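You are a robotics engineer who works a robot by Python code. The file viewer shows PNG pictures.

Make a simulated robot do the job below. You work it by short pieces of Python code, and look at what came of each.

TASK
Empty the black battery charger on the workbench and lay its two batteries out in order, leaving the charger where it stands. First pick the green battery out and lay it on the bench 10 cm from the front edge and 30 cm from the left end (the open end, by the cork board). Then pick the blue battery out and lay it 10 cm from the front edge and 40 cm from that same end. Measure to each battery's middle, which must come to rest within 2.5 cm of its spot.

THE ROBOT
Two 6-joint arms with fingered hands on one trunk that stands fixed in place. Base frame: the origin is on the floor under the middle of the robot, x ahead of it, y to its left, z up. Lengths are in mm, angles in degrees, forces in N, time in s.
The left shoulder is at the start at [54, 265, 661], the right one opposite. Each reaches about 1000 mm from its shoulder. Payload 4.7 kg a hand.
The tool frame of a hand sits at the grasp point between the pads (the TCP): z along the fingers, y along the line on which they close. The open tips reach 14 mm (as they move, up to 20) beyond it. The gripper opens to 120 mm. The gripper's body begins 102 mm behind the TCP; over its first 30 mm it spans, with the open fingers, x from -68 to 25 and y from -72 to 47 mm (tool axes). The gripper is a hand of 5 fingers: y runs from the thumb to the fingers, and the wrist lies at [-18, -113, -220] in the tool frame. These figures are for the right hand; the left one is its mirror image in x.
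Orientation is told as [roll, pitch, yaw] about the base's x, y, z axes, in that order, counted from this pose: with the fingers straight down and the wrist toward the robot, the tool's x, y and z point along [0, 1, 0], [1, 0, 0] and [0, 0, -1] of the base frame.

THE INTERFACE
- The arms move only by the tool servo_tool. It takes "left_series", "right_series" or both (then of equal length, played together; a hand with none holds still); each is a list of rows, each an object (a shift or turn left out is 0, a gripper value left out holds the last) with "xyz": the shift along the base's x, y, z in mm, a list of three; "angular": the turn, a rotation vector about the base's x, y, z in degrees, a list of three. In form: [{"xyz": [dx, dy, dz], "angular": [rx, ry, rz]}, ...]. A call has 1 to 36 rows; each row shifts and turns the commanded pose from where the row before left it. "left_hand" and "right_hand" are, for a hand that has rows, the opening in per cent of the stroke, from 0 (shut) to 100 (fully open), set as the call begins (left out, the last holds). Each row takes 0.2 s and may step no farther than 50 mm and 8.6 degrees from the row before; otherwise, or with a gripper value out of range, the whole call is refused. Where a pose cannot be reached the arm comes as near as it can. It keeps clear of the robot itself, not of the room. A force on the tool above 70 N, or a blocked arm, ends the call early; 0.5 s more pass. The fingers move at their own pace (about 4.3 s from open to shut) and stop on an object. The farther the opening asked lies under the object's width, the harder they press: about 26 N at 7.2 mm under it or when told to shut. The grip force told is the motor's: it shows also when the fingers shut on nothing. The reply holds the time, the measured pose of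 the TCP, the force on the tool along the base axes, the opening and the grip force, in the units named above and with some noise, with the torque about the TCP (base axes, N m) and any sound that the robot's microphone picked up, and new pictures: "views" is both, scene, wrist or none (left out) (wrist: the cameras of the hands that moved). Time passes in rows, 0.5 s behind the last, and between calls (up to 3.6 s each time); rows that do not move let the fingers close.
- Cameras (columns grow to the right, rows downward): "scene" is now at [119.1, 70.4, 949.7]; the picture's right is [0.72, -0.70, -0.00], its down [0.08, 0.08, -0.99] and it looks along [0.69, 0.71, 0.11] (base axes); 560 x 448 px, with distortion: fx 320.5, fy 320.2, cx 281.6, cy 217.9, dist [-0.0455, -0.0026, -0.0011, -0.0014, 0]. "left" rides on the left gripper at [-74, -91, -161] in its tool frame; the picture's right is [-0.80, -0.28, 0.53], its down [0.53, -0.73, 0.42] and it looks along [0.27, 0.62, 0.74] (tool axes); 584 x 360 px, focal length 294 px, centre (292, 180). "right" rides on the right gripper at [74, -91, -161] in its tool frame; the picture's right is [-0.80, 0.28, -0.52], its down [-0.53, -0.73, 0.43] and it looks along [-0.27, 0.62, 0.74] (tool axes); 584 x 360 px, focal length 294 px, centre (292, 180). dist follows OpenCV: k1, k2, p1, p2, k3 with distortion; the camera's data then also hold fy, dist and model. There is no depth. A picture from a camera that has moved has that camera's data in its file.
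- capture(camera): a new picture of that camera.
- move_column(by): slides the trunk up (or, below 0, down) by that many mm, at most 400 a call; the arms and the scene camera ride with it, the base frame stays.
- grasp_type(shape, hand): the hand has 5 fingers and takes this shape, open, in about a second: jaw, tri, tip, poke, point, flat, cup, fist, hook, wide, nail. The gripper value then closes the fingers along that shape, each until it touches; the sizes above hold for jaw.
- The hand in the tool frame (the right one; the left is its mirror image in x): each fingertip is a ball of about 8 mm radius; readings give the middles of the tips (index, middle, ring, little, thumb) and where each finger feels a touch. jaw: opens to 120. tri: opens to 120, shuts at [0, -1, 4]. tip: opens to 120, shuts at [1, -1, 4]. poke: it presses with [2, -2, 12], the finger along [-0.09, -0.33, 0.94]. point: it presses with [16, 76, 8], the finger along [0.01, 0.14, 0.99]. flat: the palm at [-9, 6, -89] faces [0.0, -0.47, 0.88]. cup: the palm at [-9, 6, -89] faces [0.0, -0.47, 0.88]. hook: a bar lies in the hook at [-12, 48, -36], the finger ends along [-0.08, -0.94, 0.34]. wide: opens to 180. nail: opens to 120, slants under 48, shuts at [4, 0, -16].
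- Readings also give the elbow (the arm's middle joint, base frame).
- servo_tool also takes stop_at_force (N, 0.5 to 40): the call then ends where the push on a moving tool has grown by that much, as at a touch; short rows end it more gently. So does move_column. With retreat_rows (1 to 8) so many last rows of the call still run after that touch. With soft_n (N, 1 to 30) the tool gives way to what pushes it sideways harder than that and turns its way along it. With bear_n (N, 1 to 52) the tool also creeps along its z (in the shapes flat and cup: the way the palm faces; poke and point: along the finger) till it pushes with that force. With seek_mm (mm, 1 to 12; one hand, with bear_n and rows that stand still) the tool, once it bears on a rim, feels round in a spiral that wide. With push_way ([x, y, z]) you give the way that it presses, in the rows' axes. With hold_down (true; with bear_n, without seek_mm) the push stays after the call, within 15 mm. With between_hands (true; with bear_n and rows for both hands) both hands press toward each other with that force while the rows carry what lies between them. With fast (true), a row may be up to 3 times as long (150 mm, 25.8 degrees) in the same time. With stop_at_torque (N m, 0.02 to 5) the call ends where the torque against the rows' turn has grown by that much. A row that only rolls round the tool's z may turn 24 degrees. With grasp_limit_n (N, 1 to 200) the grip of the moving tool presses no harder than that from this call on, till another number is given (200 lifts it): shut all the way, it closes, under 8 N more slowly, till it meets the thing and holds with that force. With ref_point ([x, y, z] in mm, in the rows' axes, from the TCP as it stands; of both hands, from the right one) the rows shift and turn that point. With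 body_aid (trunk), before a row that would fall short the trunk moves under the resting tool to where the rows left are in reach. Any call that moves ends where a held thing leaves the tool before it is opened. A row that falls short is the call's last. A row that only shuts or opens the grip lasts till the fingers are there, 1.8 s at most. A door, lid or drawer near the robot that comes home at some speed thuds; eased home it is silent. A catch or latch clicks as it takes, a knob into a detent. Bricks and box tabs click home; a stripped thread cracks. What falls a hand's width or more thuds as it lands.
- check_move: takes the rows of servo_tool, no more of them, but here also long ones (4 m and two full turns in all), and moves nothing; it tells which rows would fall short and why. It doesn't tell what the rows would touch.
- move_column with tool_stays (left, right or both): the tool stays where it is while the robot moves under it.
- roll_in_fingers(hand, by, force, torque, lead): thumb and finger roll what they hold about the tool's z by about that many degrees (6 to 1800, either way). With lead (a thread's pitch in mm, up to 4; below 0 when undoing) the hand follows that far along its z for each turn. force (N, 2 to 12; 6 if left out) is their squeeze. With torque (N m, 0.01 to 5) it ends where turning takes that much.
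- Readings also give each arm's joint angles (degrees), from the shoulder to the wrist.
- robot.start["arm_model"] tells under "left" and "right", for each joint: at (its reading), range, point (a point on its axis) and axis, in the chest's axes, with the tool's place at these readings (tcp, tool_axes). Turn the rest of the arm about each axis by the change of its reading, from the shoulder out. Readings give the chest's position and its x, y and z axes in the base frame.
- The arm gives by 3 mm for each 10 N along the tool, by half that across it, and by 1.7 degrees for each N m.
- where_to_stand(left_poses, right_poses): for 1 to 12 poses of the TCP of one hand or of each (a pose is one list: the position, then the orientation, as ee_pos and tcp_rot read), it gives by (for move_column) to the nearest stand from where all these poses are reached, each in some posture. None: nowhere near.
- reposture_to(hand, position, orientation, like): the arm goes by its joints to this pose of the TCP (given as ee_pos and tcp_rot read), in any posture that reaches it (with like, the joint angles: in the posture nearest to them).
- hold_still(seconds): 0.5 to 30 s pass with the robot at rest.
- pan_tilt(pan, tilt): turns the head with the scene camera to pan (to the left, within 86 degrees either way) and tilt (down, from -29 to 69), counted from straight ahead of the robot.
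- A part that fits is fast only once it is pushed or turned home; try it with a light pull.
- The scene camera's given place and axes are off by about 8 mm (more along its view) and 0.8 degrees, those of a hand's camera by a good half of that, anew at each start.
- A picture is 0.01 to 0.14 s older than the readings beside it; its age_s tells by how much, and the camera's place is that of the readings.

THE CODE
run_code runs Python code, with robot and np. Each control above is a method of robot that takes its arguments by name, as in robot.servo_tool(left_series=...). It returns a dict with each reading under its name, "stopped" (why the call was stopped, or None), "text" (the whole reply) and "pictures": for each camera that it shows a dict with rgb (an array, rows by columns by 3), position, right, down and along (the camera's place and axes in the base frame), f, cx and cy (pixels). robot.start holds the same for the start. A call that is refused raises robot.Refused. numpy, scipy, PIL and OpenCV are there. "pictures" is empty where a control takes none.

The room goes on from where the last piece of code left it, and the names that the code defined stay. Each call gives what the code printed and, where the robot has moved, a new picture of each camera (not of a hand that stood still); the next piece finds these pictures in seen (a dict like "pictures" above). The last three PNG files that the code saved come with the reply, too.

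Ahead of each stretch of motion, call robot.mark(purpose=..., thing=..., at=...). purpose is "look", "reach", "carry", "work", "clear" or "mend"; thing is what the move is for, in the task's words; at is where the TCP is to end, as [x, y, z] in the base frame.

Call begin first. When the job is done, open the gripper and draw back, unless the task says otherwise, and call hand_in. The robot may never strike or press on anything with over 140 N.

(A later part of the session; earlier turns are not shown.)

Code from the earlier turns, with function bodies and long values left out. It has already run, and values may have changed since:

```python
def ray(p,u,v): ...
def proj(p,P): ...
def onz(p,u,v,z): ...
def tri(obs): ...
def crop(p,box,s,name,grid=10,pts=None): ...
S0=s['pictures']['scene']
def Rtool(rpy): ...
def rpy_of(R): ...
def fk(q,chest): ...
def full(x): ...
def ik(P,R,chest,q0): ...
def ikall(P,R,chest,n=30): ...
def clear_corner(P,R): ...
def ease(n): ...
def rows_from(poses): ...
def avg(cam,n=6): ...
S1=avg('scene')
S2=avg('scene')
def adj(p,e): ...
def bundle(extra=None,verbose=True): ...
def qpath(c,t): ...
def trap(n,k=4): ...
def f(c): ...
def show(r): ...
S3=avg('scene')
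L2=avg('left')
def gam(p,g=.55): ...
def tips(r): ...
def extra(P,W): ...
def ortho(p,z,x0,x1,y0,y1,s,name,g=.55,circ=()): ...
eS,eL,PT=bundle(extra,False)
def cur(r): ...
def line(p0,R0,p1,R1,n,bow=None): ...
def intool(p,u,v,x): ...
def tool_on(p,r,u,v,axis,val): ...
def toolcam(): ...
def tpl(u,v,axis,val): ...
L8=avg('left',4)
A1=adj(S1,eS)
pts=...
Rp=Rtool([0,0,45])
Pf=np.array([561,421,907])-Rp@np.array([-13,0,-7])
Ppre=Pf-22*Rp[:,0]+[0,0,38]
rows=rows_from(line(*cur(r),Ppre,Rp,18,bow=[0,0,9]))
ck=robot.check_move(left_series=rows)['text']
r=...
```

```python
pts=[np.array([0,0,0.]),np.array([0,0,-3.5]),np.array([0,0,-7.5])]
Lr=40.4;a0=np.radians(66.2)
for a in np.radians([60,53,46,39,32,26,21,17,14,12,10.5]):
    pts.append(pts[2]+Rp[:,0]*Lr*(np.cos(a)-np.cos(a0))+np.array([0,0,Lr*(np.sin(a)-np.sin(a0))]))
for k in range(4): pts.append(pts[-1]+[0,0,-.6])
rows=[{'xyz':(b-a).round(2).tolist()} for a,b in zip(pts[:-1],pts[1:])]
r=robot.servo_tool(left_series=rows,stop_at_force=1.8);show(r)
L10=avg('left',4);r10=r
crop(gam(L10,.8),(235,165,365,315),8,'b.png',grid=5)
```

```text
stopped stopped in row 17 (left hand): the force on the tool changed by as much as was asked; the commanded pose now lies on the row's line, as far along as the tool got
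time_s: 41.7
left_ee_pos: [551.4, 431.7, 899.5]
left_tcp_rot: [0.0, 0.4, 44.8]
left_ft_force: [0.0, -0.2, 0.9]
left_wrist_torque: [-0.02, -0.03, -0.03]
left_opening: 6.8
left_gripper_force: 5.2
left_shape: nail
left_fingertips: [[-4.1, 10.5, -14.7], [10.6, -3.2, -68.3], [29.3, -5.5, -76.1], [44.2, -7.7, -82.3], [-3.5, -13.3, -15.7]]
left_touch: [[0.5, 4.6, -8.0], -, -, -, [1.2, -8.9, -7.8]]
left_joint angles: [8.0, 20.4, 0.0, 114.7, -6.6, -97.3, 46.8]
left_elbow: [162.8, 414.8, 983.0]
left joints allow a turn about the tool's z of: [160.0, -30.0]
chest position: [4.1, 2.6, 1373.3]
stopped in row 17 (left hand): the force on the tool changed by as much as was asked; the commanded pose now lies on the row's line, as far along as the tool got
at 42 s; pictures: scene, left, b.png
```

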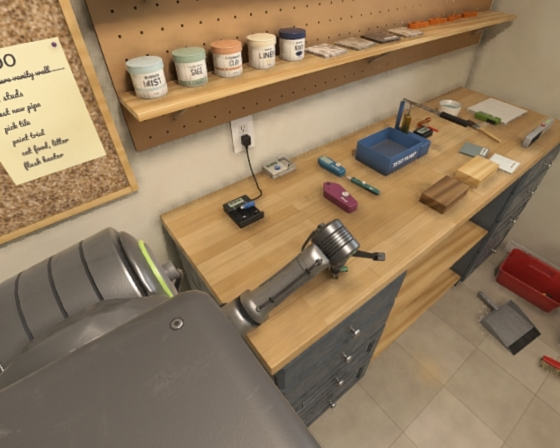

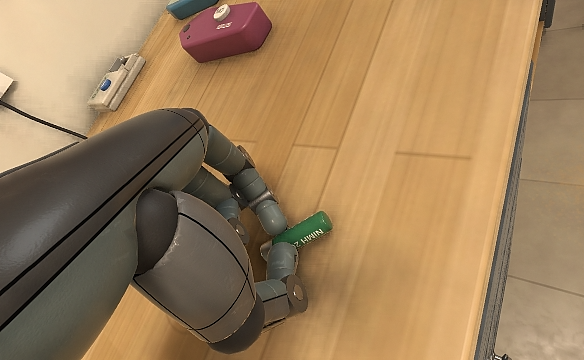

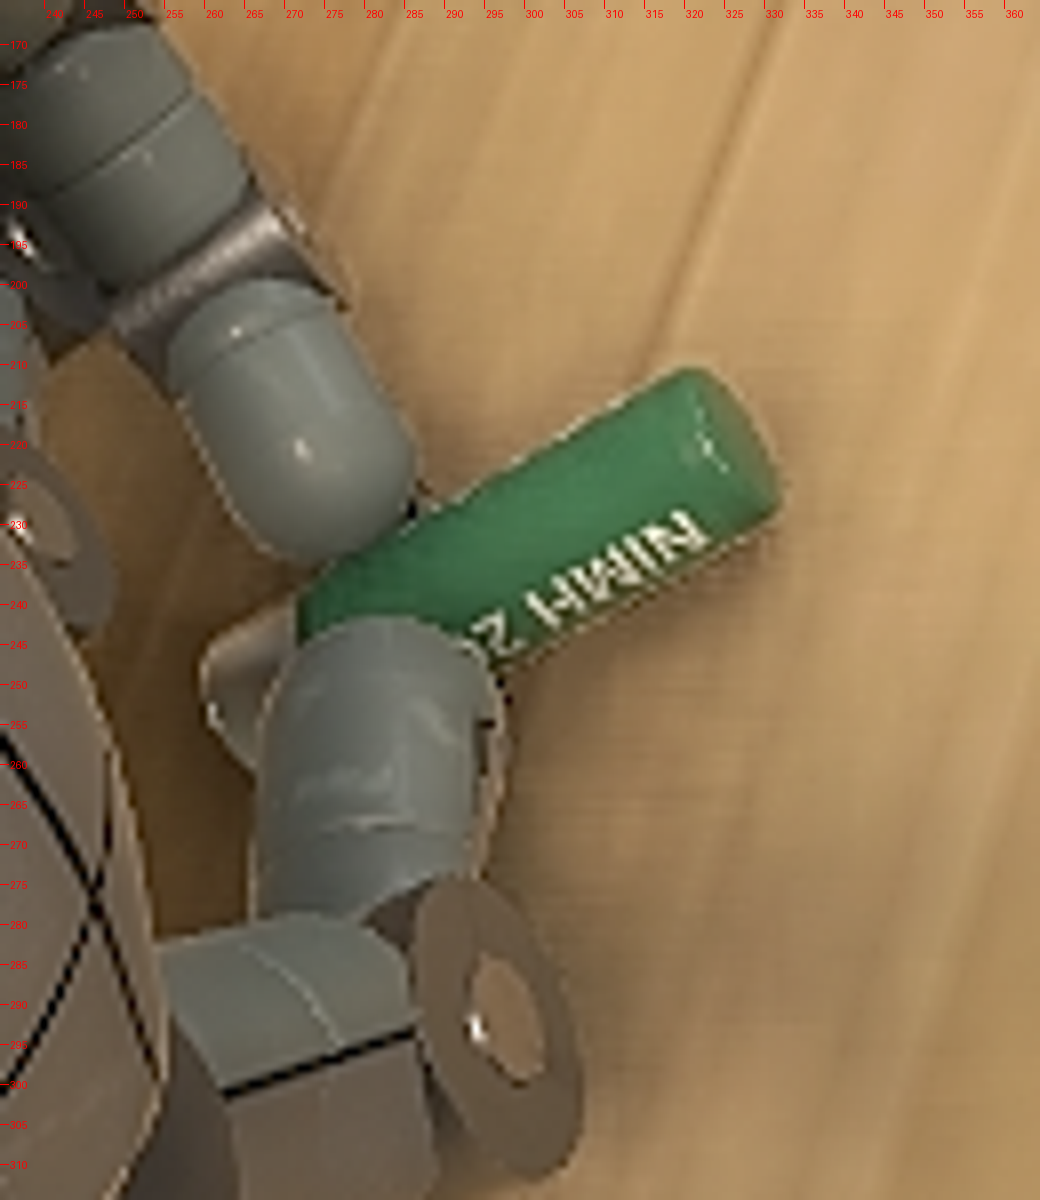

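```python
robot.mark(purpose='clear',thing='green battery',at=r['left_ee_pos'])
r=robot.servo_tool(left_series=[{'xyz':[0,0,0]}]*3,left_hand=12);show(r)
L11=avg('left',4);r11=r
crop(gam(L11,.8),(235,165,365,315),8,'b.png',grid=5)
# study of the ways to take the blue battery
ortho(adj(L8,eL),925,420,550,700,830,9,'a.png')
for yaw in(-4,86):
    R=Rtool([0,0,yaw])
    for z in(925,1000):
        q,e=ik(np.array([498,772,z])-[4,3,0],R,1373,[5,60,0,70,80,-60,0]);print(yaw,z,q.round(),round(e,1),fk(q,1373)[2][3:].round().tolist())
print('bracket',tri([(adj(S0,eS),128,158),(adj(S2,eS),174,120)]))
```

```text
stopped None
time_s: 43.3
left_ee_pos: [551.5, 431.8, 899.1]
left_tcp_rot: [0.1, 0.4, 44.8]
left_ft_force: [0.7, 0.0, -0.9]
left_mean force: [0.03, -0.04, 0.34]
left_wrist_torque: [-0.02, 0.0, -0.02]
left_opening: 15.5
left_gripper_force: 0.1
left_shape: nail
left_fingertips: [[-3.2, 17.0, -14.3], [9.9, -4.1, -57.0], [29.5, -7.8, -65.8], [43.0, -9.7, -74.7], [-2.8, -17.1, -16.2]]
left_joint angles: [8.0, 20.4, 0.0, 114.7, -6.6, -97.3, 46.8]
left_elbow: [167.6, 413.1, 981.8]
left joints allow a turn about the tool's z of: [160.0, -30.0]
chest position: [4.3, 2.7, 1373.3]
-4 925 [ -2.  67.   0.  70.  88. -47. -32.] 0.0 [[90.0, 661.0, 1210.0], [176.0, 723.0, 1181.0], [382.0, 795.0, 1145.0], [415.0, 792.0, 1101.0]]
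-4 1000 [ -5.  76.   0.  77.  93. -48. -26.] 0.0 [[79.0, 682.0, 1272.0], [170.0, 739.0, 1251.0], [382.0, 795.0, 1220.0], [415.0, 792.0, 1176.0]]
86 925 [  7.  56.   0.  85.  19. -89.  83.] 0.0 [[143.0, 619.0, 1142.0], [247.0, 649.0, 1131.0], [468.0, 657.0, 1145.0], [471.0, 690.0, 1101.0]]
86 1000 [  7.  64.   0.  91.  27. -96.  85.] 0.0 [[142.0, 647.0, 1191.0], [249.0, 670.0, 1191.0], [468.0, 657.0, 1220.0], [471.0, 690.0, 1176.0]]
bracket (array([ 380.53,  920.09, 1197.69]), [1.0, 1.0])
at 43 s; pictures: scene, left, b.png, a.png
```

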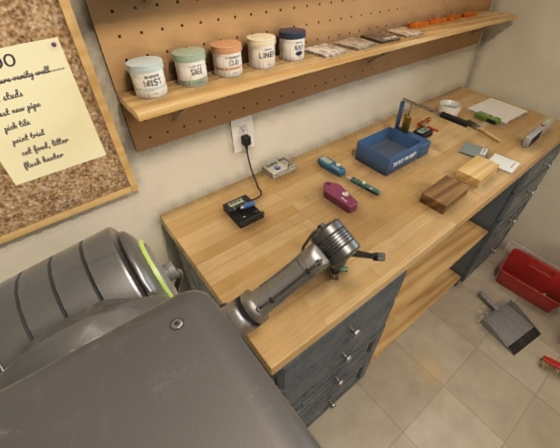

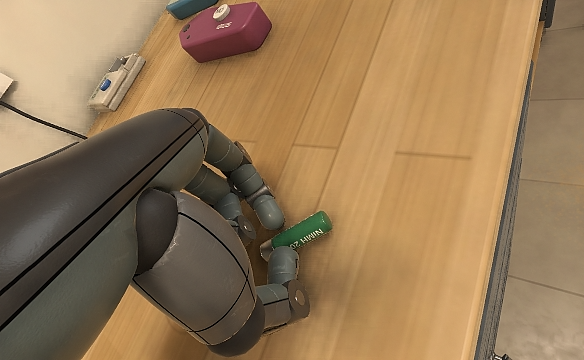

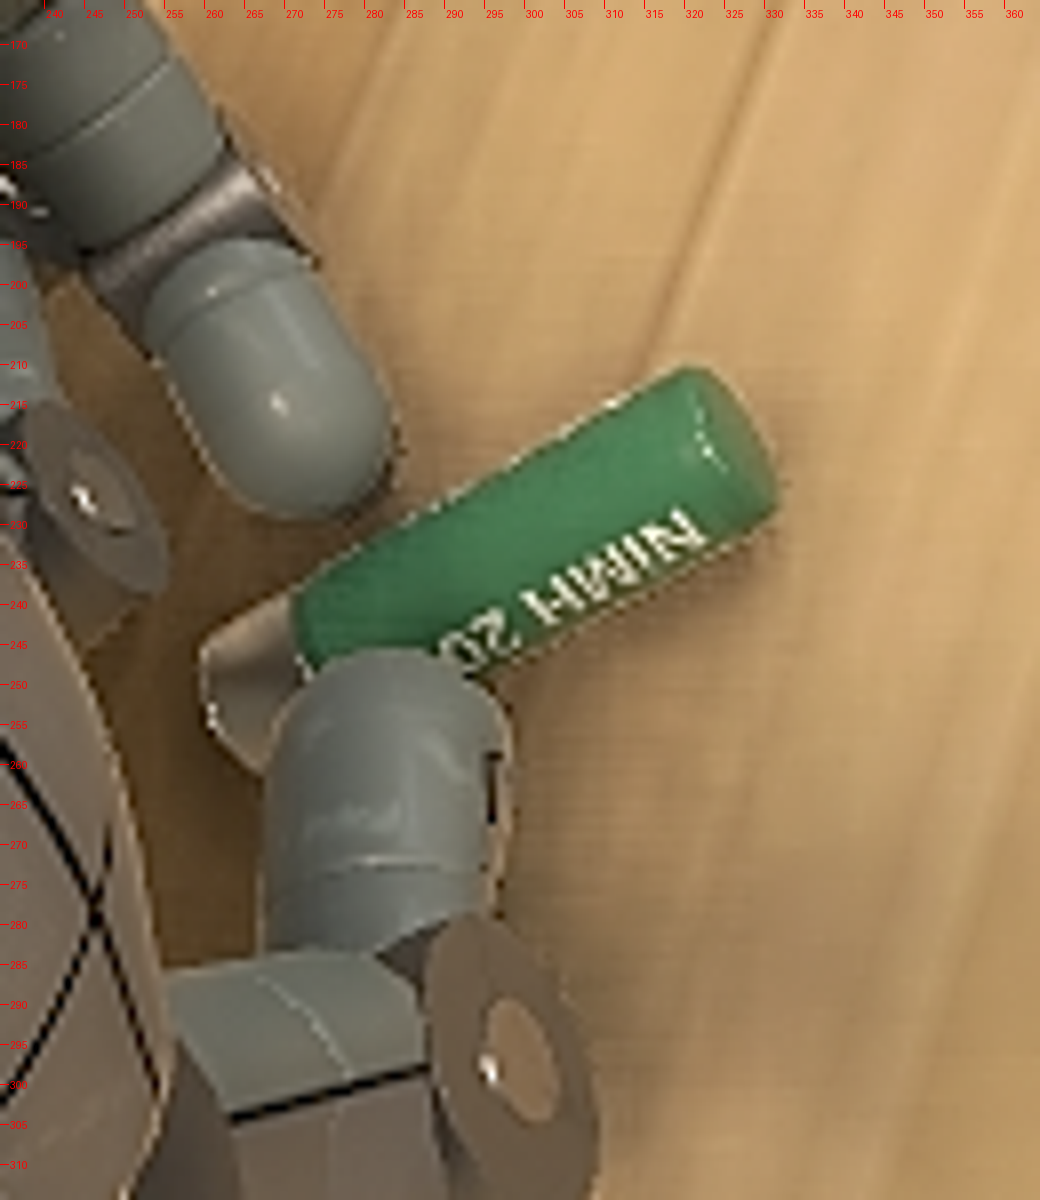

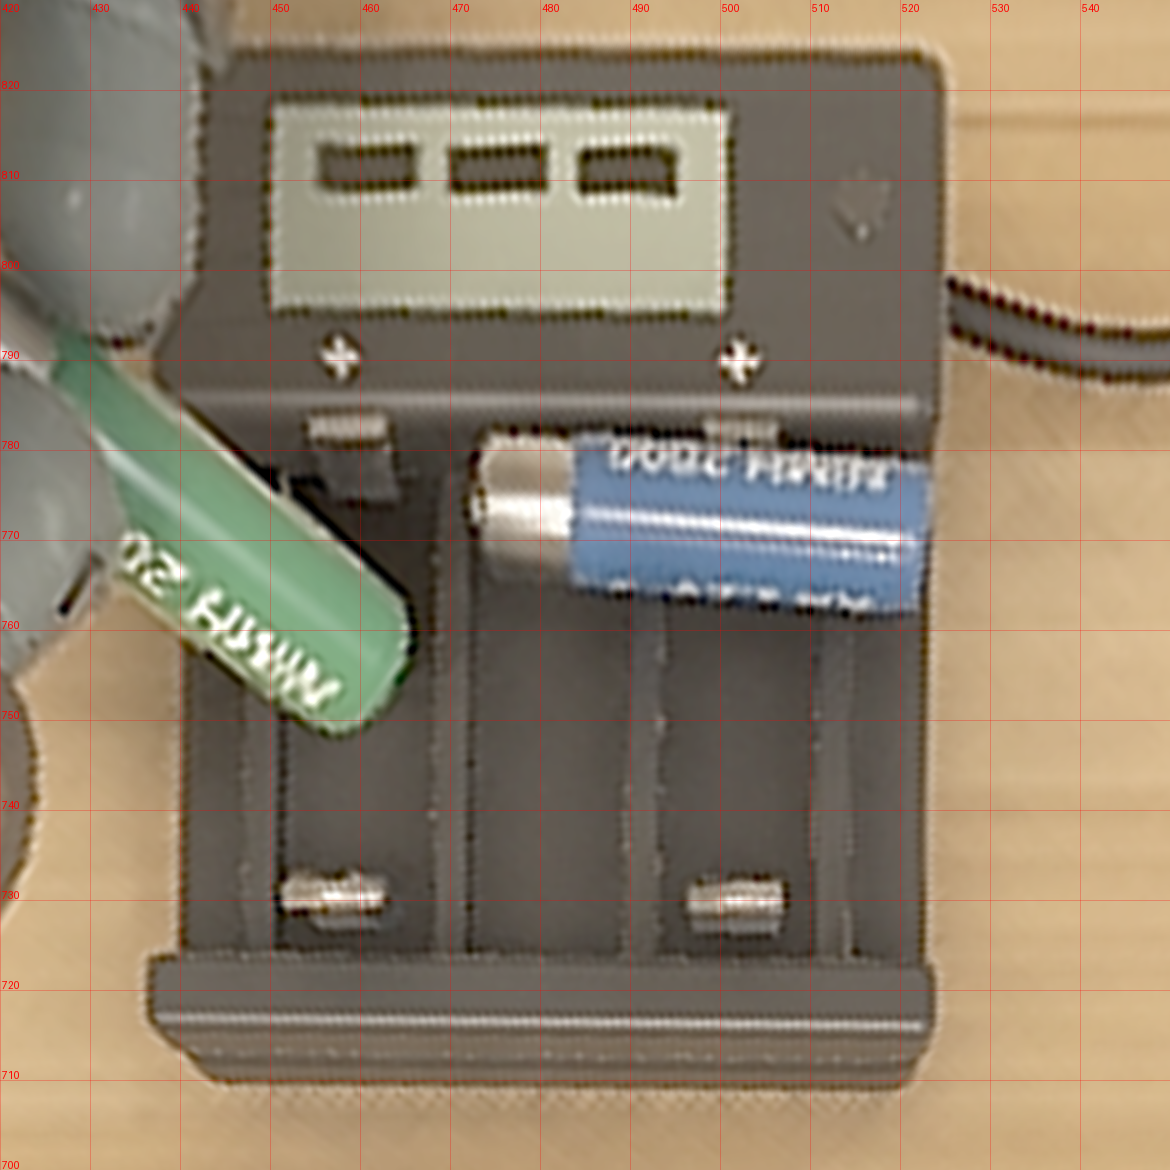

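```python
print('cord',tri([(adj(S1,eS),255,103),(adj(S2,eS),261,193),(adj(L2,eL),381,138)]),'plug',tri([(adj(S1,eS),237.5,45),(adj(S2,eS),247,150),(adj(L2,eL),292,12)]))
robot.mark(purpose='clear',thing='green battery',at=[549,447,948])
rows=[{'xyz':v} for v in([0,0,4],[0,0,9],[0,1,13],[-1,6,14],[-1.5,8,9])]
r=robot.servo_tool(left_series=rows,left_hand=24);print(r['stopped'],r['left_ee_pos'])
robot.mark(purpose='reach',thing='blue battery',at=[497,771,930])
r=robot.grasp_type(shape='tip',hand='left');show(r)
Rb=Rtool([0,0,-1]);Pb=np.array([498,769,957.])
poses=line(*cur(r),Pb,Rb,14,bow=[0,0,14]);rows=rows_from(poses)
q=np.array(r['left_joint angles'])
for p,R in poses[::2]:
    q,e=ik(p-[4,3,0],R,1373,q);print(p.round(),q.round(),fk(q,1373)[2][[3,5]].round().tolist())
ck=robot.check_move(left_series=rows)['text'];print(ck)
if ck.startswith('every'):
    r=robot.servo_tool(left_series=rows,left_hand=52);show(r)
    L12=avg('left');r12=r;T=tips(r);print(T[[0,4]])
    crop(gam(L12),(220,150,420,350),6,'a.png',grid=5)
    ortho(adj(L12,eL),925,430,560,700,830,9,'b.png',circ=[(*T[0][:2],8),(*T[4][:2],8.5)])
```

```text
cord (array([577.53, 812.06, 909.44]), [1.4, 2.5, 1.3]) plug (array([ 590.87,  899.49, 1036.09]), [1.8, 1.6, 2.0])
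None [549.9, 446.5, 949.1]
stopped None
time_s: 45.8
left_ee_pos: [549.5, 447.5, 948.4]
left_tcp_rot: [0.1, 0.4, 44.8]
left_ft_force: [0.0, 0.2, -0.7]
left_wrist_torque: [0.03, 0.03, -0.01]
left_opening: 109.7
left_gripper_force: 0.1
left_shape: tip
left_fingertips: [[-1.3, 65.8, 4.1], [10.0, -4.2, -56.1], [29.5, -7.8, -65.8], [43.8, -9.6, -74.0], [-1.0, -67.8, 3.0]]
left_joint angles: [10.4, 26.4, 0.0, 119.4, -0.8, -104.5, 48.8]
left_elbow: [183.4, 452.9, 1005.1]
chest position: [4.5, 2.8, 1373.3]
[550. 448. 948.] [  10.   26.    0.  119.   -1. -104.   49.] [[181.0, 451.0, 1003.0], [454.0, 378.0, 1170.0]]
[547. 465. 952.] [   9.   30.    0.  119.    4. -102.   49.] [[172.0, 480.0, 1016.0], [448.0, 400.0, 1173.0]]
[539. 511. 959.] [  6.  41.   0. 118.  17. -93.  50.] [[143.0, 547.0, 1059.0], [434.0, 457.0, 1180.0]]
[529. 574. 965.] [  0.  55.   0. 113.  31. -77.  46.] [[104.0, 615.0, 1128.0], [417.0, 536.0, 1186.0]]
[518. 642. 967.] [ -5.  66.   0. 103.  46. -59.  33.] [[75.0, 655.0, 1196.0], [401.0, 623.0, 1188.0]]
[508. 705. 964.] [ -7.  71.   0.  91.  65. -47.  10.] [[67.0, 670.0, 1231.0], [390.0, 704.0, 1185.0]]
[501. 751. 959.] [ -6.  72.   0.  80.  81. -45. -13.] [[74.0, 672.0, 1237.0], [383.0, 763.0, 1180.0]]
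[498. 769. 957.] [ -5.  71.   0.  75.  87. -46. -23.] [[80.0, 671.0, 1236.0], [381.0, 786.0, 1177.0]]
every row is in reach
left fingertips at the last pose, as now bent (base frame): [[566.0, 767.0, 955.0], [493.0, 779.0, 1014.0], [490.0, 799.0, 1024.0], [488.0, 813.0, 1032.0], [429.0, 769.0, 954.0]]
stopped None
time_s: 50.0
left_ee_pos: [498.5, 768.2, 955.5]
left_tcp_rot: [-0.2, -0.1, -0.5]
left_ft_force: [-0.3, -0.4, -0.6]
left_wrist_torque: [0.02, 0.02, -0.04]
left_opening: 62.1
left_gripper_force: 0.0
left_shape: tip
left_fingertips: [[0.1, 39.3, 5.0], [10.0, -4.2, -56.1], [29.6, -9.3, -65.2], [43.4, -10.0, -73.1], [0.0, -41.5, 4.6]]
left_joint angles: [-5.2, 71.9, 0.0, 76.6, 86.2, -45.4, -20.9]
left_elbow: [78.1, 671.9, 1238.6]
left joints allow a turn about the tool's z of: [70.0, -130.0]
chest position: [3.2, 3.4, 1375.2]
[[537.81 767.94 950.57]
 [457.01 768.55 950.83]]
at 50 s; pictures: scene, left, a.png, b.png
```

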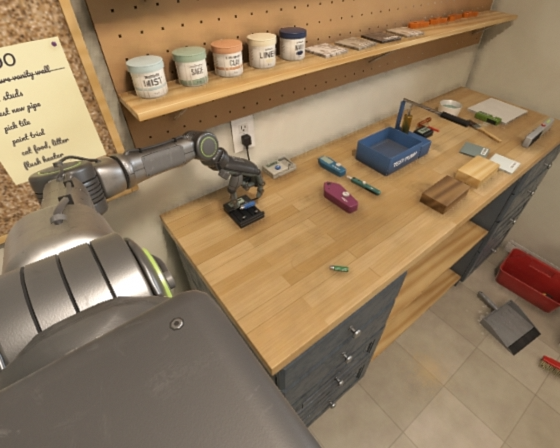

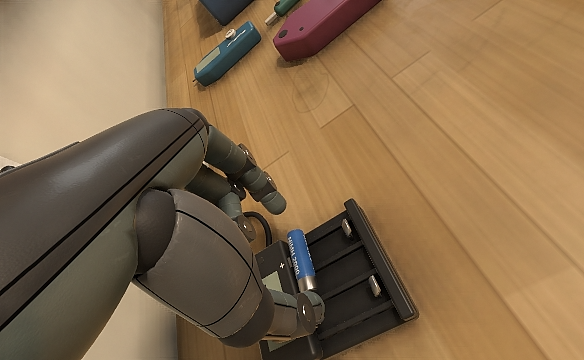

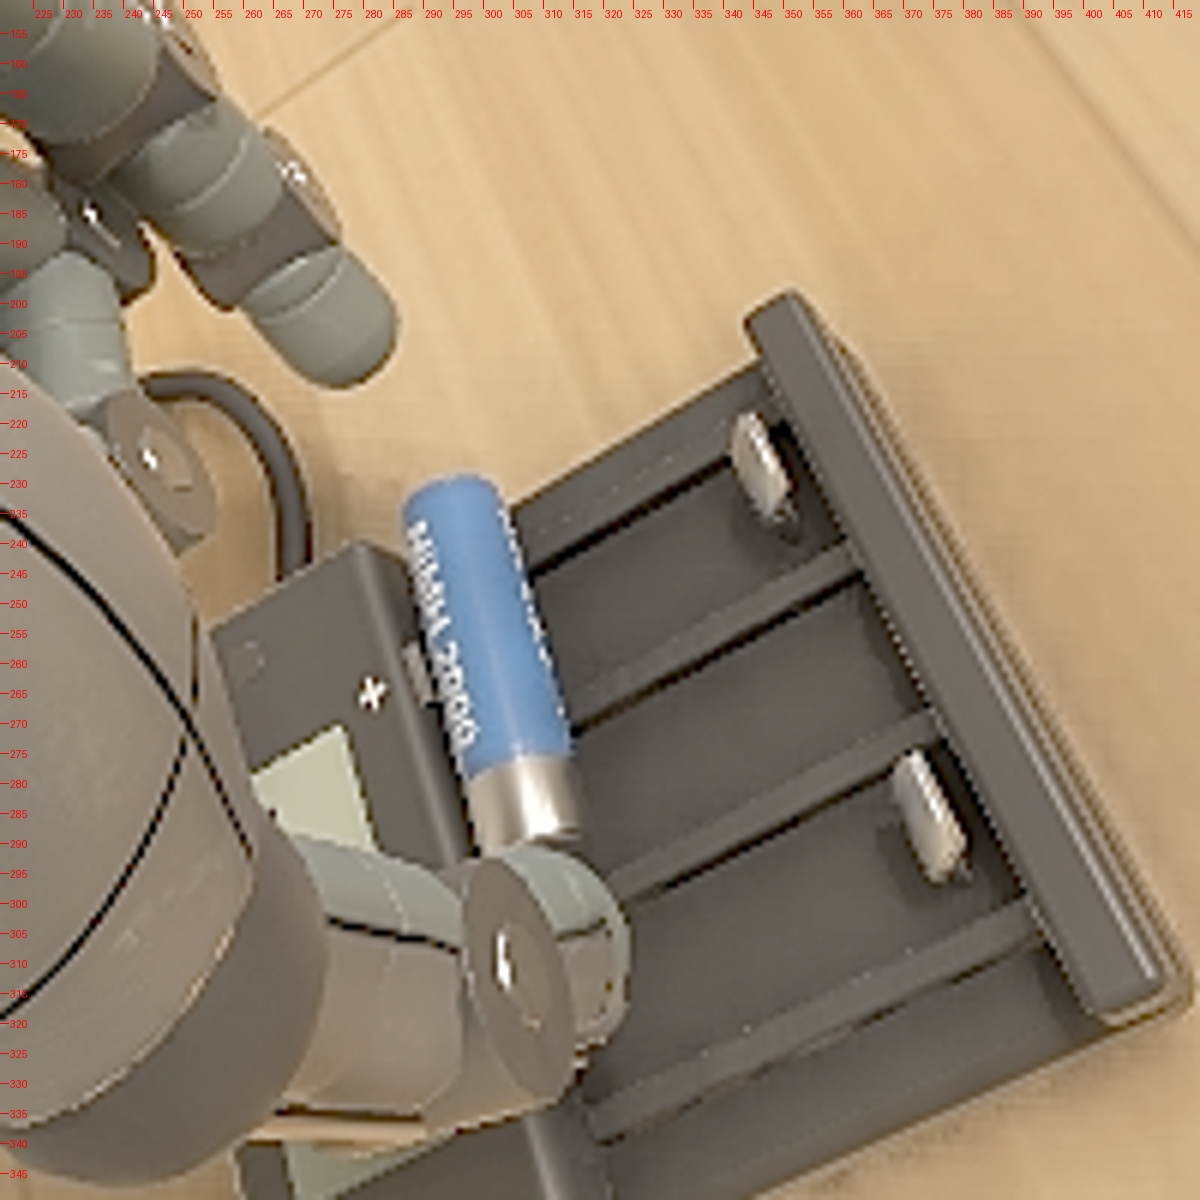

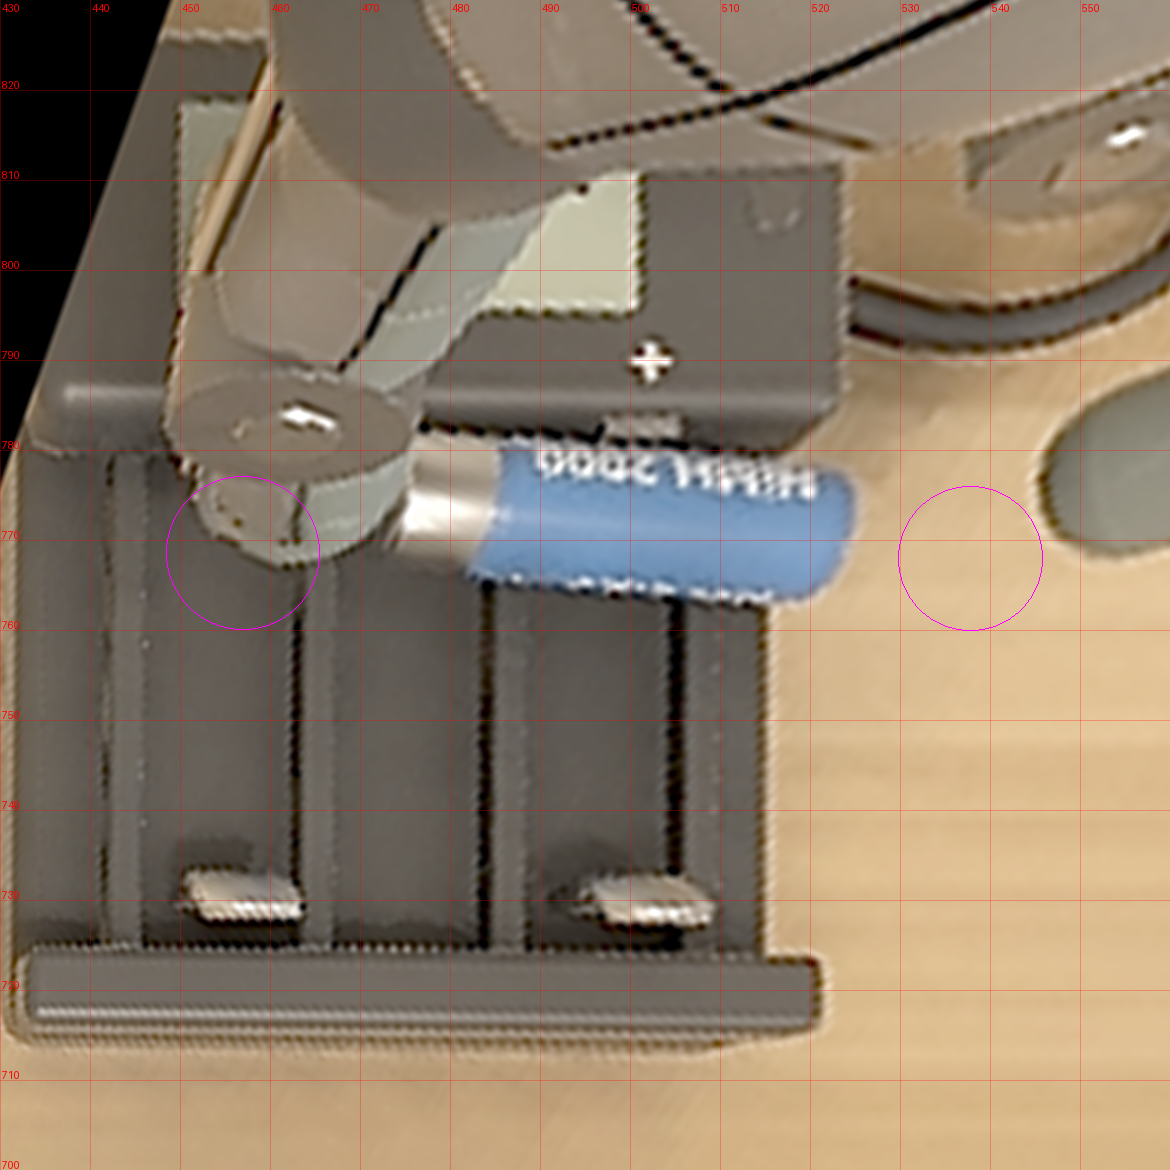

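```python
A=adj(L12,eL);print(onz(A,276,204.5,950.6),onz(A,310.5,304,950.8))
robot.mark(purpose='reach',thing='blue battery',at=[499,770.5,930.5])
rows=[{'xyz':v} for v in([.2,.8,-3],[.2,1,-4.7],[0,.3,-4.7],[0,0,-4],[0,0,-3],[0,0,-2.5],[0,0,-2],[0,0,-1.4])]
r=robot.servo_tool(left_series=rows,left_hand=49,stop_at_force=2);show(r)
L13=avg('left');r13=r;T=tips(r);print(T[[0,4]])
crop(gam(L13),(220,150,420,350),6,'a.png',grid=5)
ortho(adj(L13,eL),925,430,560,700,830,9,'b.png',circ=[(*T[0][:2],8),(*T[4][:2],8.5)])
```

```text
[535.92 766.2  950.6 ] [457.21 765.36 950.8 ]
stopped None
time_s: 52.1
left_ee_pos: [499.2, 770.7, 931.9]
left_tcp_rot: [-0.1, -0.1, -0.5]
left_ft_force: [0.7, -0.5, 0.2]
left_wrist_torque: [-0.02, 0.03, 0.0]
left_opening: 58.7
left_gripper_force: 0.0
left_shape: tip
left_fingertips: [[-0.4, 38.1, 4.5], [10.0, -4.2, -56.1], [29.5, -8.7, -65.6], [43.4, -10.0, -73.1], [-0.1, -38.7, 3.8]]
left_joint angles: [-3.9, 69.0, 0.0, 73.7, 85.2, -45.5, -23.9]
left_elbow: [83.9, 664.9, 1220.9]
left joints allow a turn about the tool's z of: [60.0, -140.0]
chest position: [3.2, 3.4, 1375.2]
[[537.3  769.96 927.47]
 [460.51 770.93 928.03]]
at 52 s; pictures: scene, left, a.png, b.png
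```

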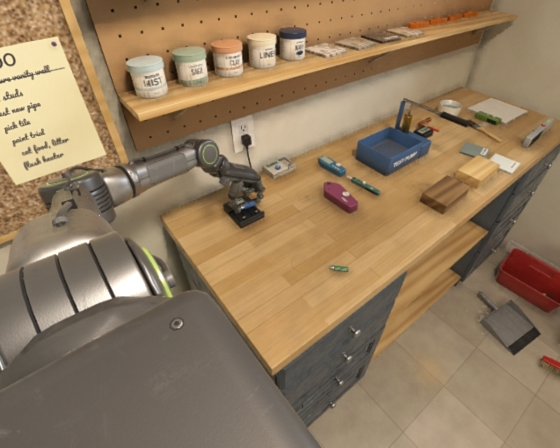

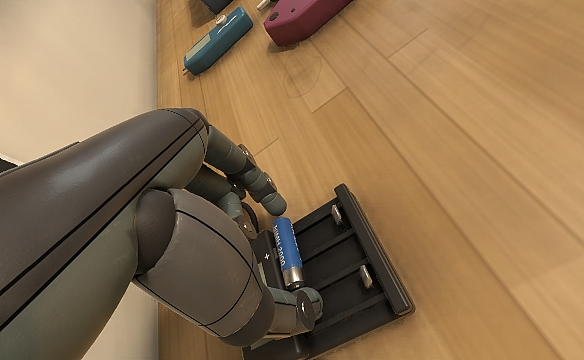

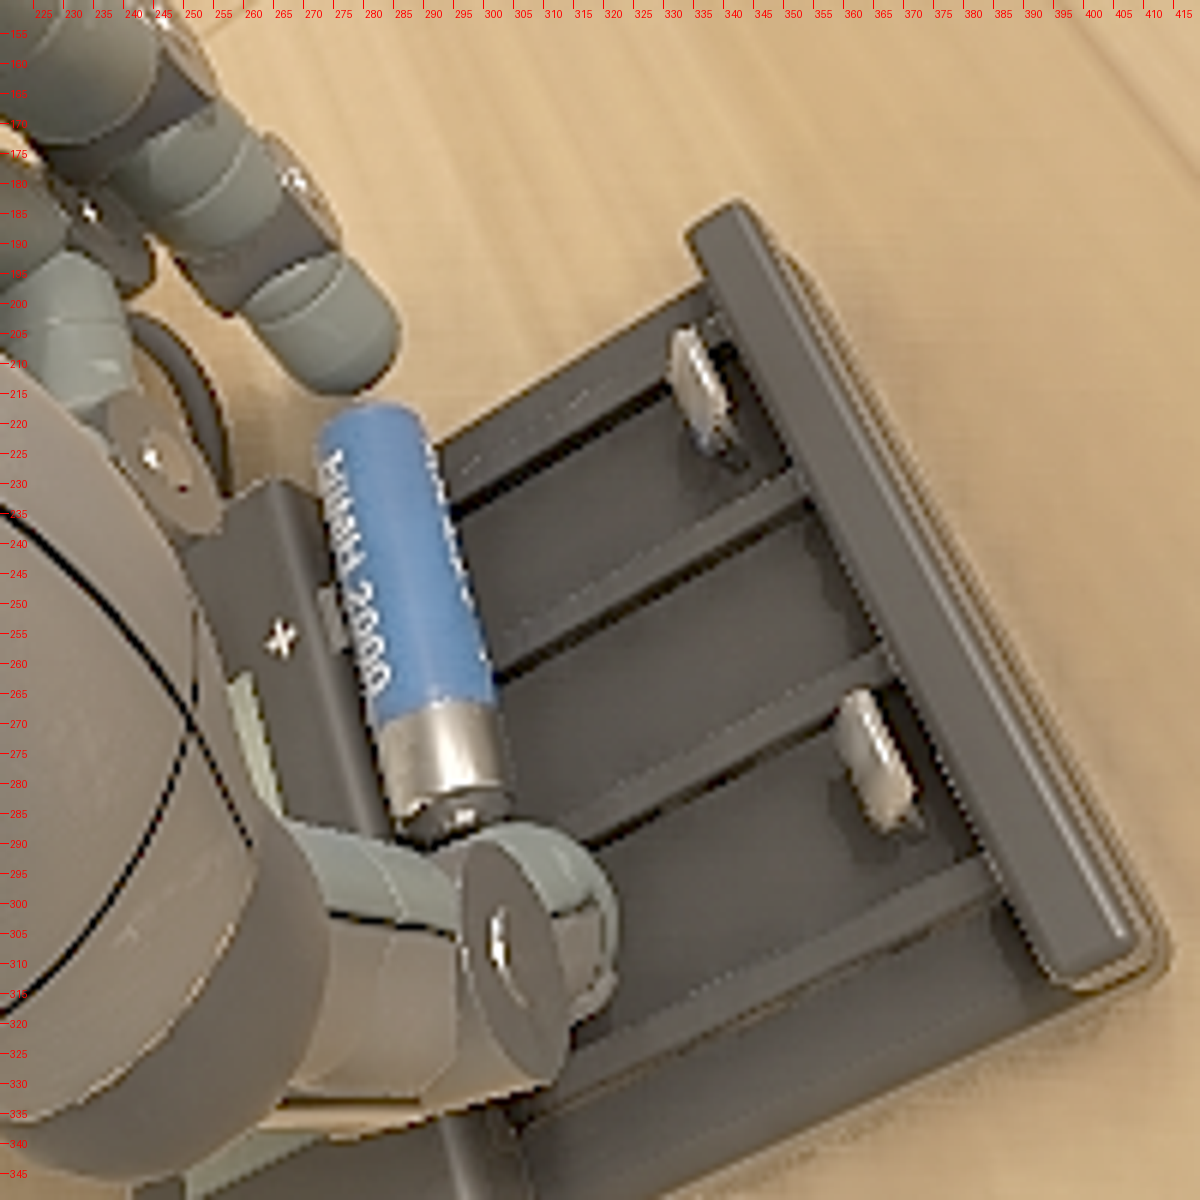

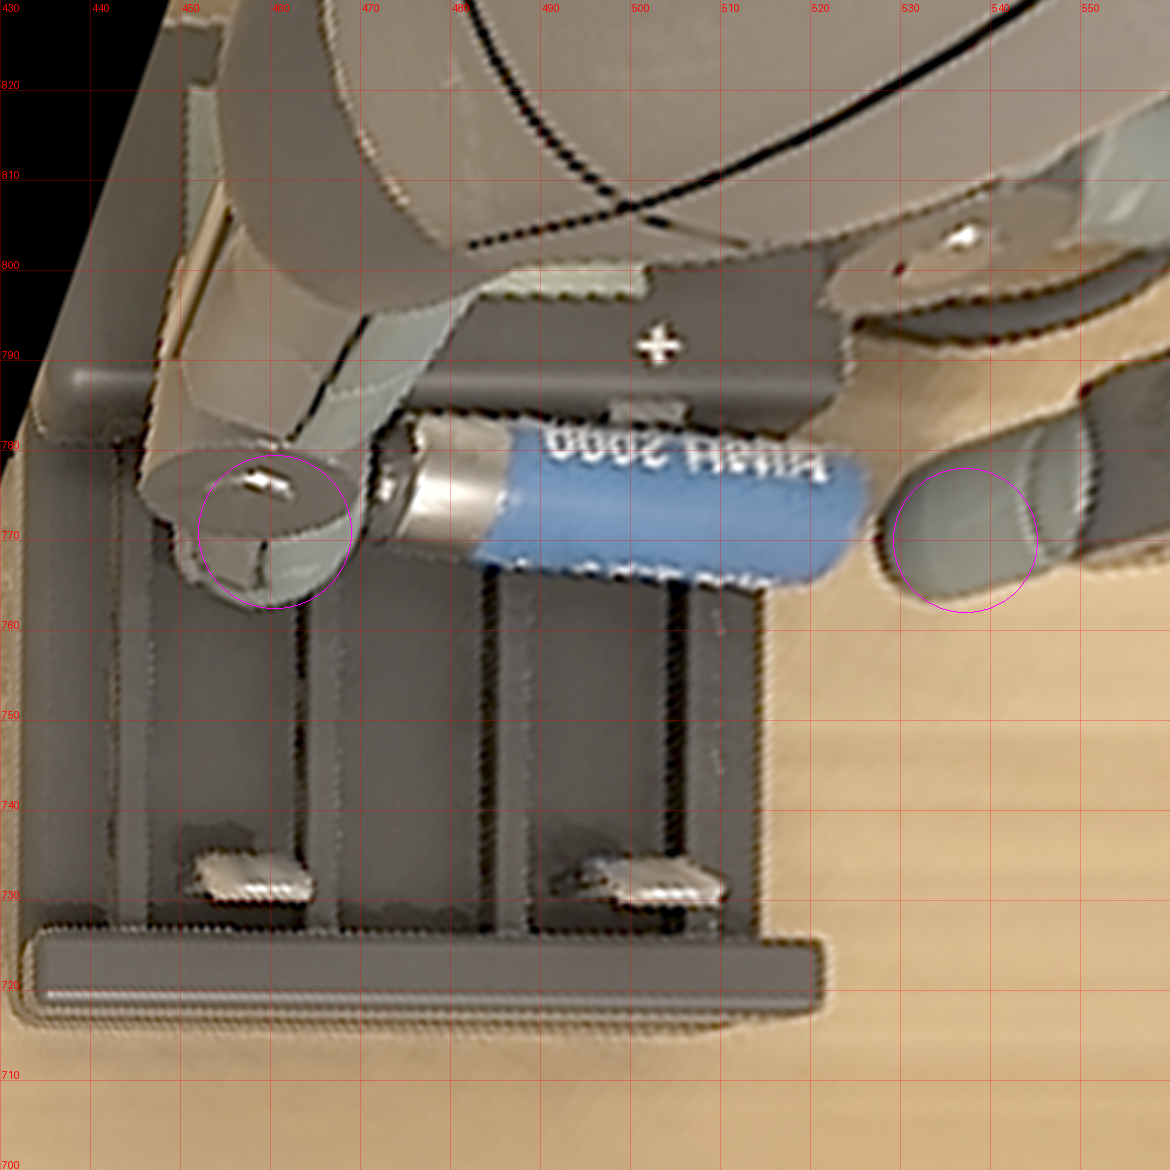

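```python
r=robot.servo_tool(left_series=[{'xyz':[-.3,1.2,-1.5]}]*2,stop_at_force=2);print(r['stopped'],r['left_ee_pos'],r.get('left_touch'))
r=robot.servo_tool(left_series=[{'xyz':[0,0,0]}]*2,left_hand=0,grasp_limit_n=6);show(r)
L14=avg('left');r14=r;T=tips(r);print(T[[0,4]])
crop(gam(L14),(220,150,420,350),6,'a.png',grid=5)
```

```text
None [496.6, 771.5, 929.9] None
stopped None
time_s: 54.4
left_ee_pos: [496.0, 773.3, 929.6]
left_tcp_rot: [-0.2, -0.1, -0.5]
left_ft_force: [-0.5, 0.2, -0.3]
left_mean force: [-0.54, 0.26, 0.26]
left_wrist_torque: [0.01, 0.0, 0.02]
left_opening: 45.7
left_gripper_force: 5.6
left_shape: tip
left_fingertips: [[0.0, 29.9, 5.4], [10.1, -4.2, -65.7], [29.5, -8.4, -72.7], [43.1, -9.0, -80.0], [-0.4, -33.8, 4.3]]
left_touch: [[-0.8, 24.0, 5.1], -, -, -, [-1.0, -26.6, 3.8]]
left_joint angles: [-3.9, 68.7, 0.0, 73.1, 85.5, -45.4, -24.7]
left_elbow: [83.5, 665.8, 1215.9]
left joints allow a turn about the tool's z of: [60.0, -140.0]
chest position: [3.2, 3.4, 1375.2]
[[525.91 773.02 924.25]
 [462.21 773.18 925.24]]
at 54 s; pictures: scene, left, a.png
```

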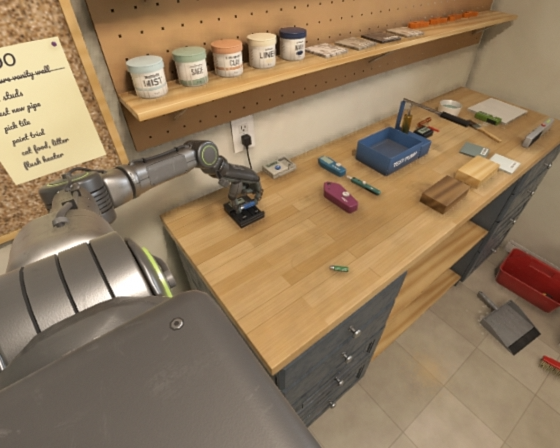

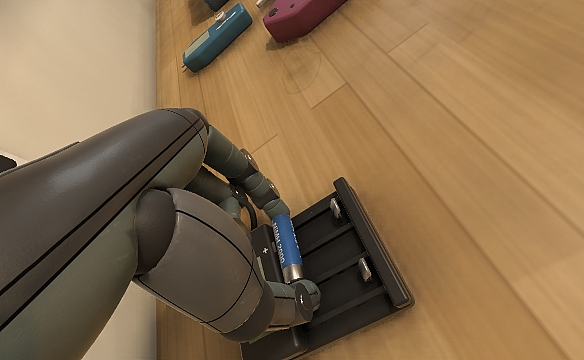

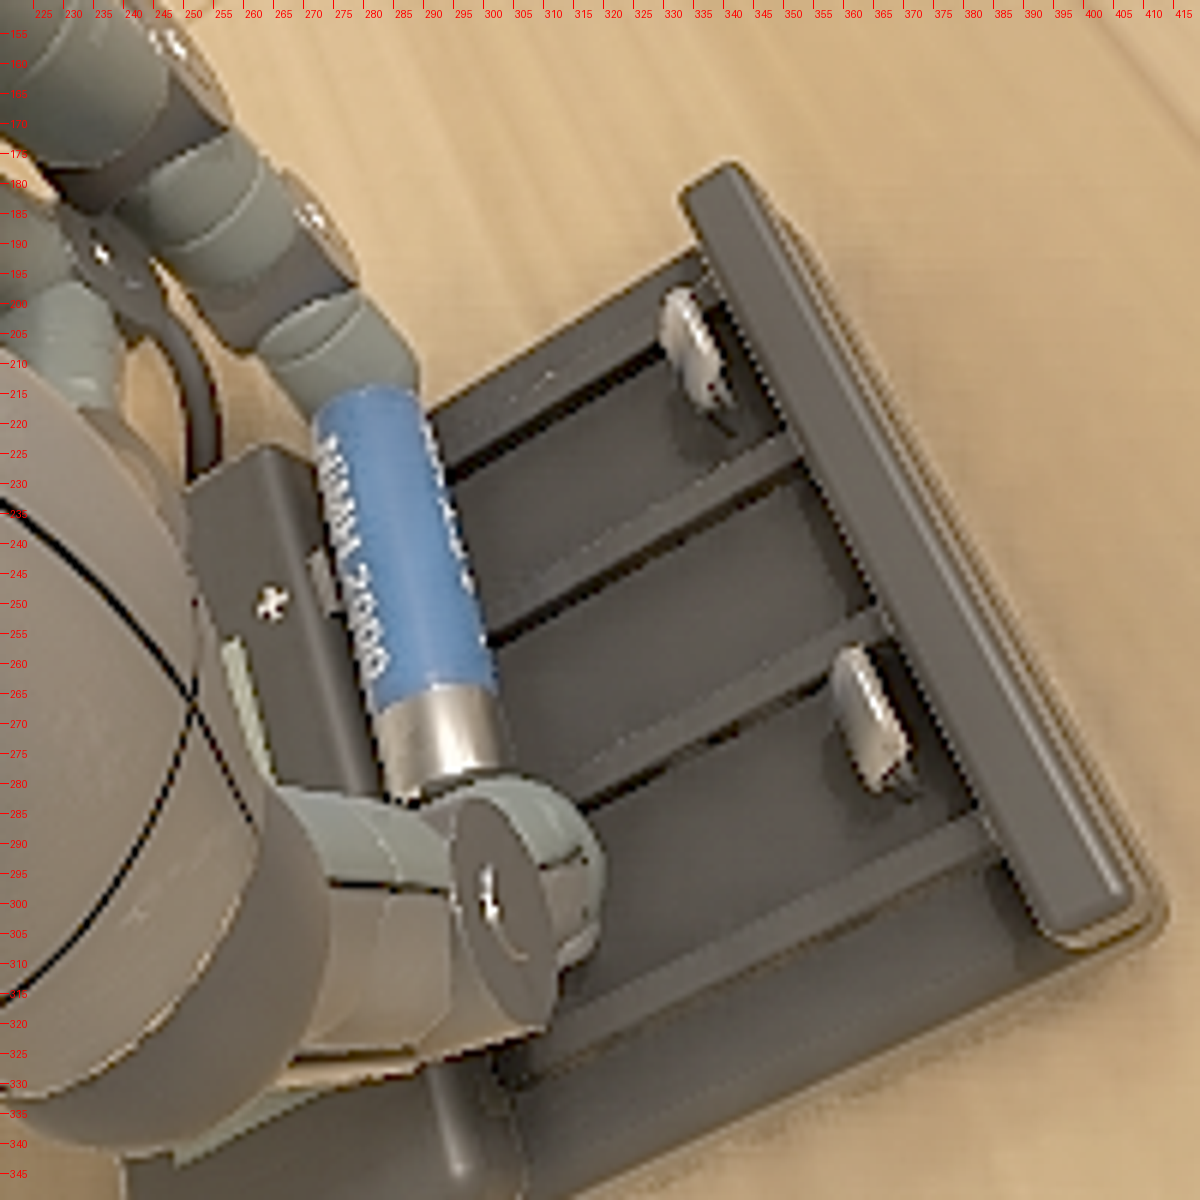

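```python
Rq=Rtool([0,0,-44]);Pq=np.array([661,421,907.5])-Rq@np.array([1.5,-1.3,5])
p0,R0_=cur(r)
up=[(p0+np.array(v),R0_) for v in([0,0,0],[0,-.2,2],[0,-.7,7],[0,-1.5,14],[0,-3,22])]
poses=up+line(up[-1][0],R0_,Pq+[0,0,7],Rq,18,bow=[0,0,10])[1:]
hs=[6,10,12,12,11,10,9,8,7,6,5,4,3,2,1,.5,0,0]
poses=up+[(p+[0,0,h],R) for (p,R),h in zip(poses[5:],hs)]
rows=rows_from(poses)
q=np.array(r['left_joint angles']);ok=True
for p,R in poses[::2]:
    q,e=ik(p-[4,3,0],R,1374,q);w=fk(q,1374)[2];print(p.round(),q.round(),w[[3,5]].round().tolist())
    ok&=e<1 and w[3][2]>990
ck=robot.check_move(left_series=rows)['text'];print(ck)
if ok and ck.startswith('every'):
    robot.mark(purpose='carry',thing='blue battery',at=Pq.round().tolist())
    r=robot.servo_tool(left_series=rows);show(r);print(Pq)
    L15=avg('left',4);r15=r;A=adj(L15,eL)
    crop(L15,(200,130,480,360),5,'a.png',grid=20,pts=[proj(A,[x,321,899])[0] for x in range(560,1000,25)]+[proj(A,[x,421,899])[0] for x in(561,661)])
```

```text
[496. 773. 930.] [ -4.  68.   0.  72.  86. -46. -26.] [[83.0, 663.0, 1215.0], [378.0, 790.0, 1150.0]]
[496. 773. 937.] [ -4.  69.   0.  73.  86. -46. -25.] [[82.0, 665.0, 1221.0], [378.0, 789.0, 1157.0]]
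[496. 770. 952.] [ -5.  71.   0.  75.  87. -46. -23.] [[79.0, 670.0, 1233.0], [378.0, 787.0, 1172.0]]
[502. 758. 962.] [ -5.  71.   0.  77.  86. -47. -22.] [[80.0, 672.0, 1238.0], [385.0, 778.0, 1182.0]]
[517. 726. 964.] [ -3.  70.   0.  80.  83. -49. -21.] [[88.0, 668.0, 1227.0], [402.0, 753.0, 1184.0]]
[539. 679. 961.] [  1.  66.   0.  84.  79. -53. -22.] [[106.0, 657.0, 1203.0], [427.0, 717.0, 1181.0]]
[565. 624. 956.] [  6.  61.   0.  86.  75. -59. -24.] [[133.0, 638.0, 1171.0], [459.0, 674.0, 1176.0]]
[592. 566. 949.] [ 11.  54.   0.  88.  70. -65. -27.] [[168.0, 609.0, 1137.0], [494.0, 628.0, 1169.0]]
[618. 510. 940.] [ 15.  47.   0.  87.  66. -71. -31.] [[205.0, 574.0, 1108.0], [528.0, 584.0, 1160.0]]
[640. 463. 930.] [ 19.  41.   0.  85.  63. -75. -36.] [[237.0, 539.0, 1088.0], [558.0, 545.0, 1150.0]]
[655. 431. 922.] [ 22.  37.   0.  83.  61. -77. -39.] [[259.0, 513.0, 1077.0], [580.0, 518.0, 1143.0]]
[661. 419. 920.] [ 23.  36.   0.  83.  60. -78. -41.] [[267.0, 503.0, 1074.0], [588.0, 508.0, 1140.0]]
every row is in reach
left fingertips at the last pose, as now bent (base frame): [[684.0, 398.0, 915.0], [666.0, 429.0, 985.0], [676.0, 445.0, 994.0], [686.0, 456.0, 1000.0], [638.0, 442.0, 916.0]]
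stopped None
time_s: 59.3
left_ee_pos: [661.3, 418.4, 919.9]
left_tcp_rot: [-0.1, -0.3, -44.2]
left_ft_force: [0.3, 0.1, -0.4]
left_wrist_torque: [0.02, 0.02, 0.03]
left_opening: 45.7
left_gripper_force: 5.9
left_shape: tip
left_fingertips: [[0.0, 29.9, 5.4], [9.5, -2.4, -70.0], [30.2, -4.5, -77.0], [43.9, -7.0, -84.1], [-0.4, -33.8, 4.3]]
left_touch: [[-0.3, 23.8, 5.1], -, -, -, [-0.8, -26.6, 4.1]]
left_joint angles: [23.3, 36.2, 0.0, 83.0, 60.2, -78.0, -40.5]
left_elbow: [267.5, 507.7, 1077.3]
left joints allow a turn about the tool's z of: [80.0, -130.0]
chest position: [6.2, 2.7, 1372.9]
[660.89 419.02 912.5 ]
at 59 s; pictures: scene, left, a.png
```

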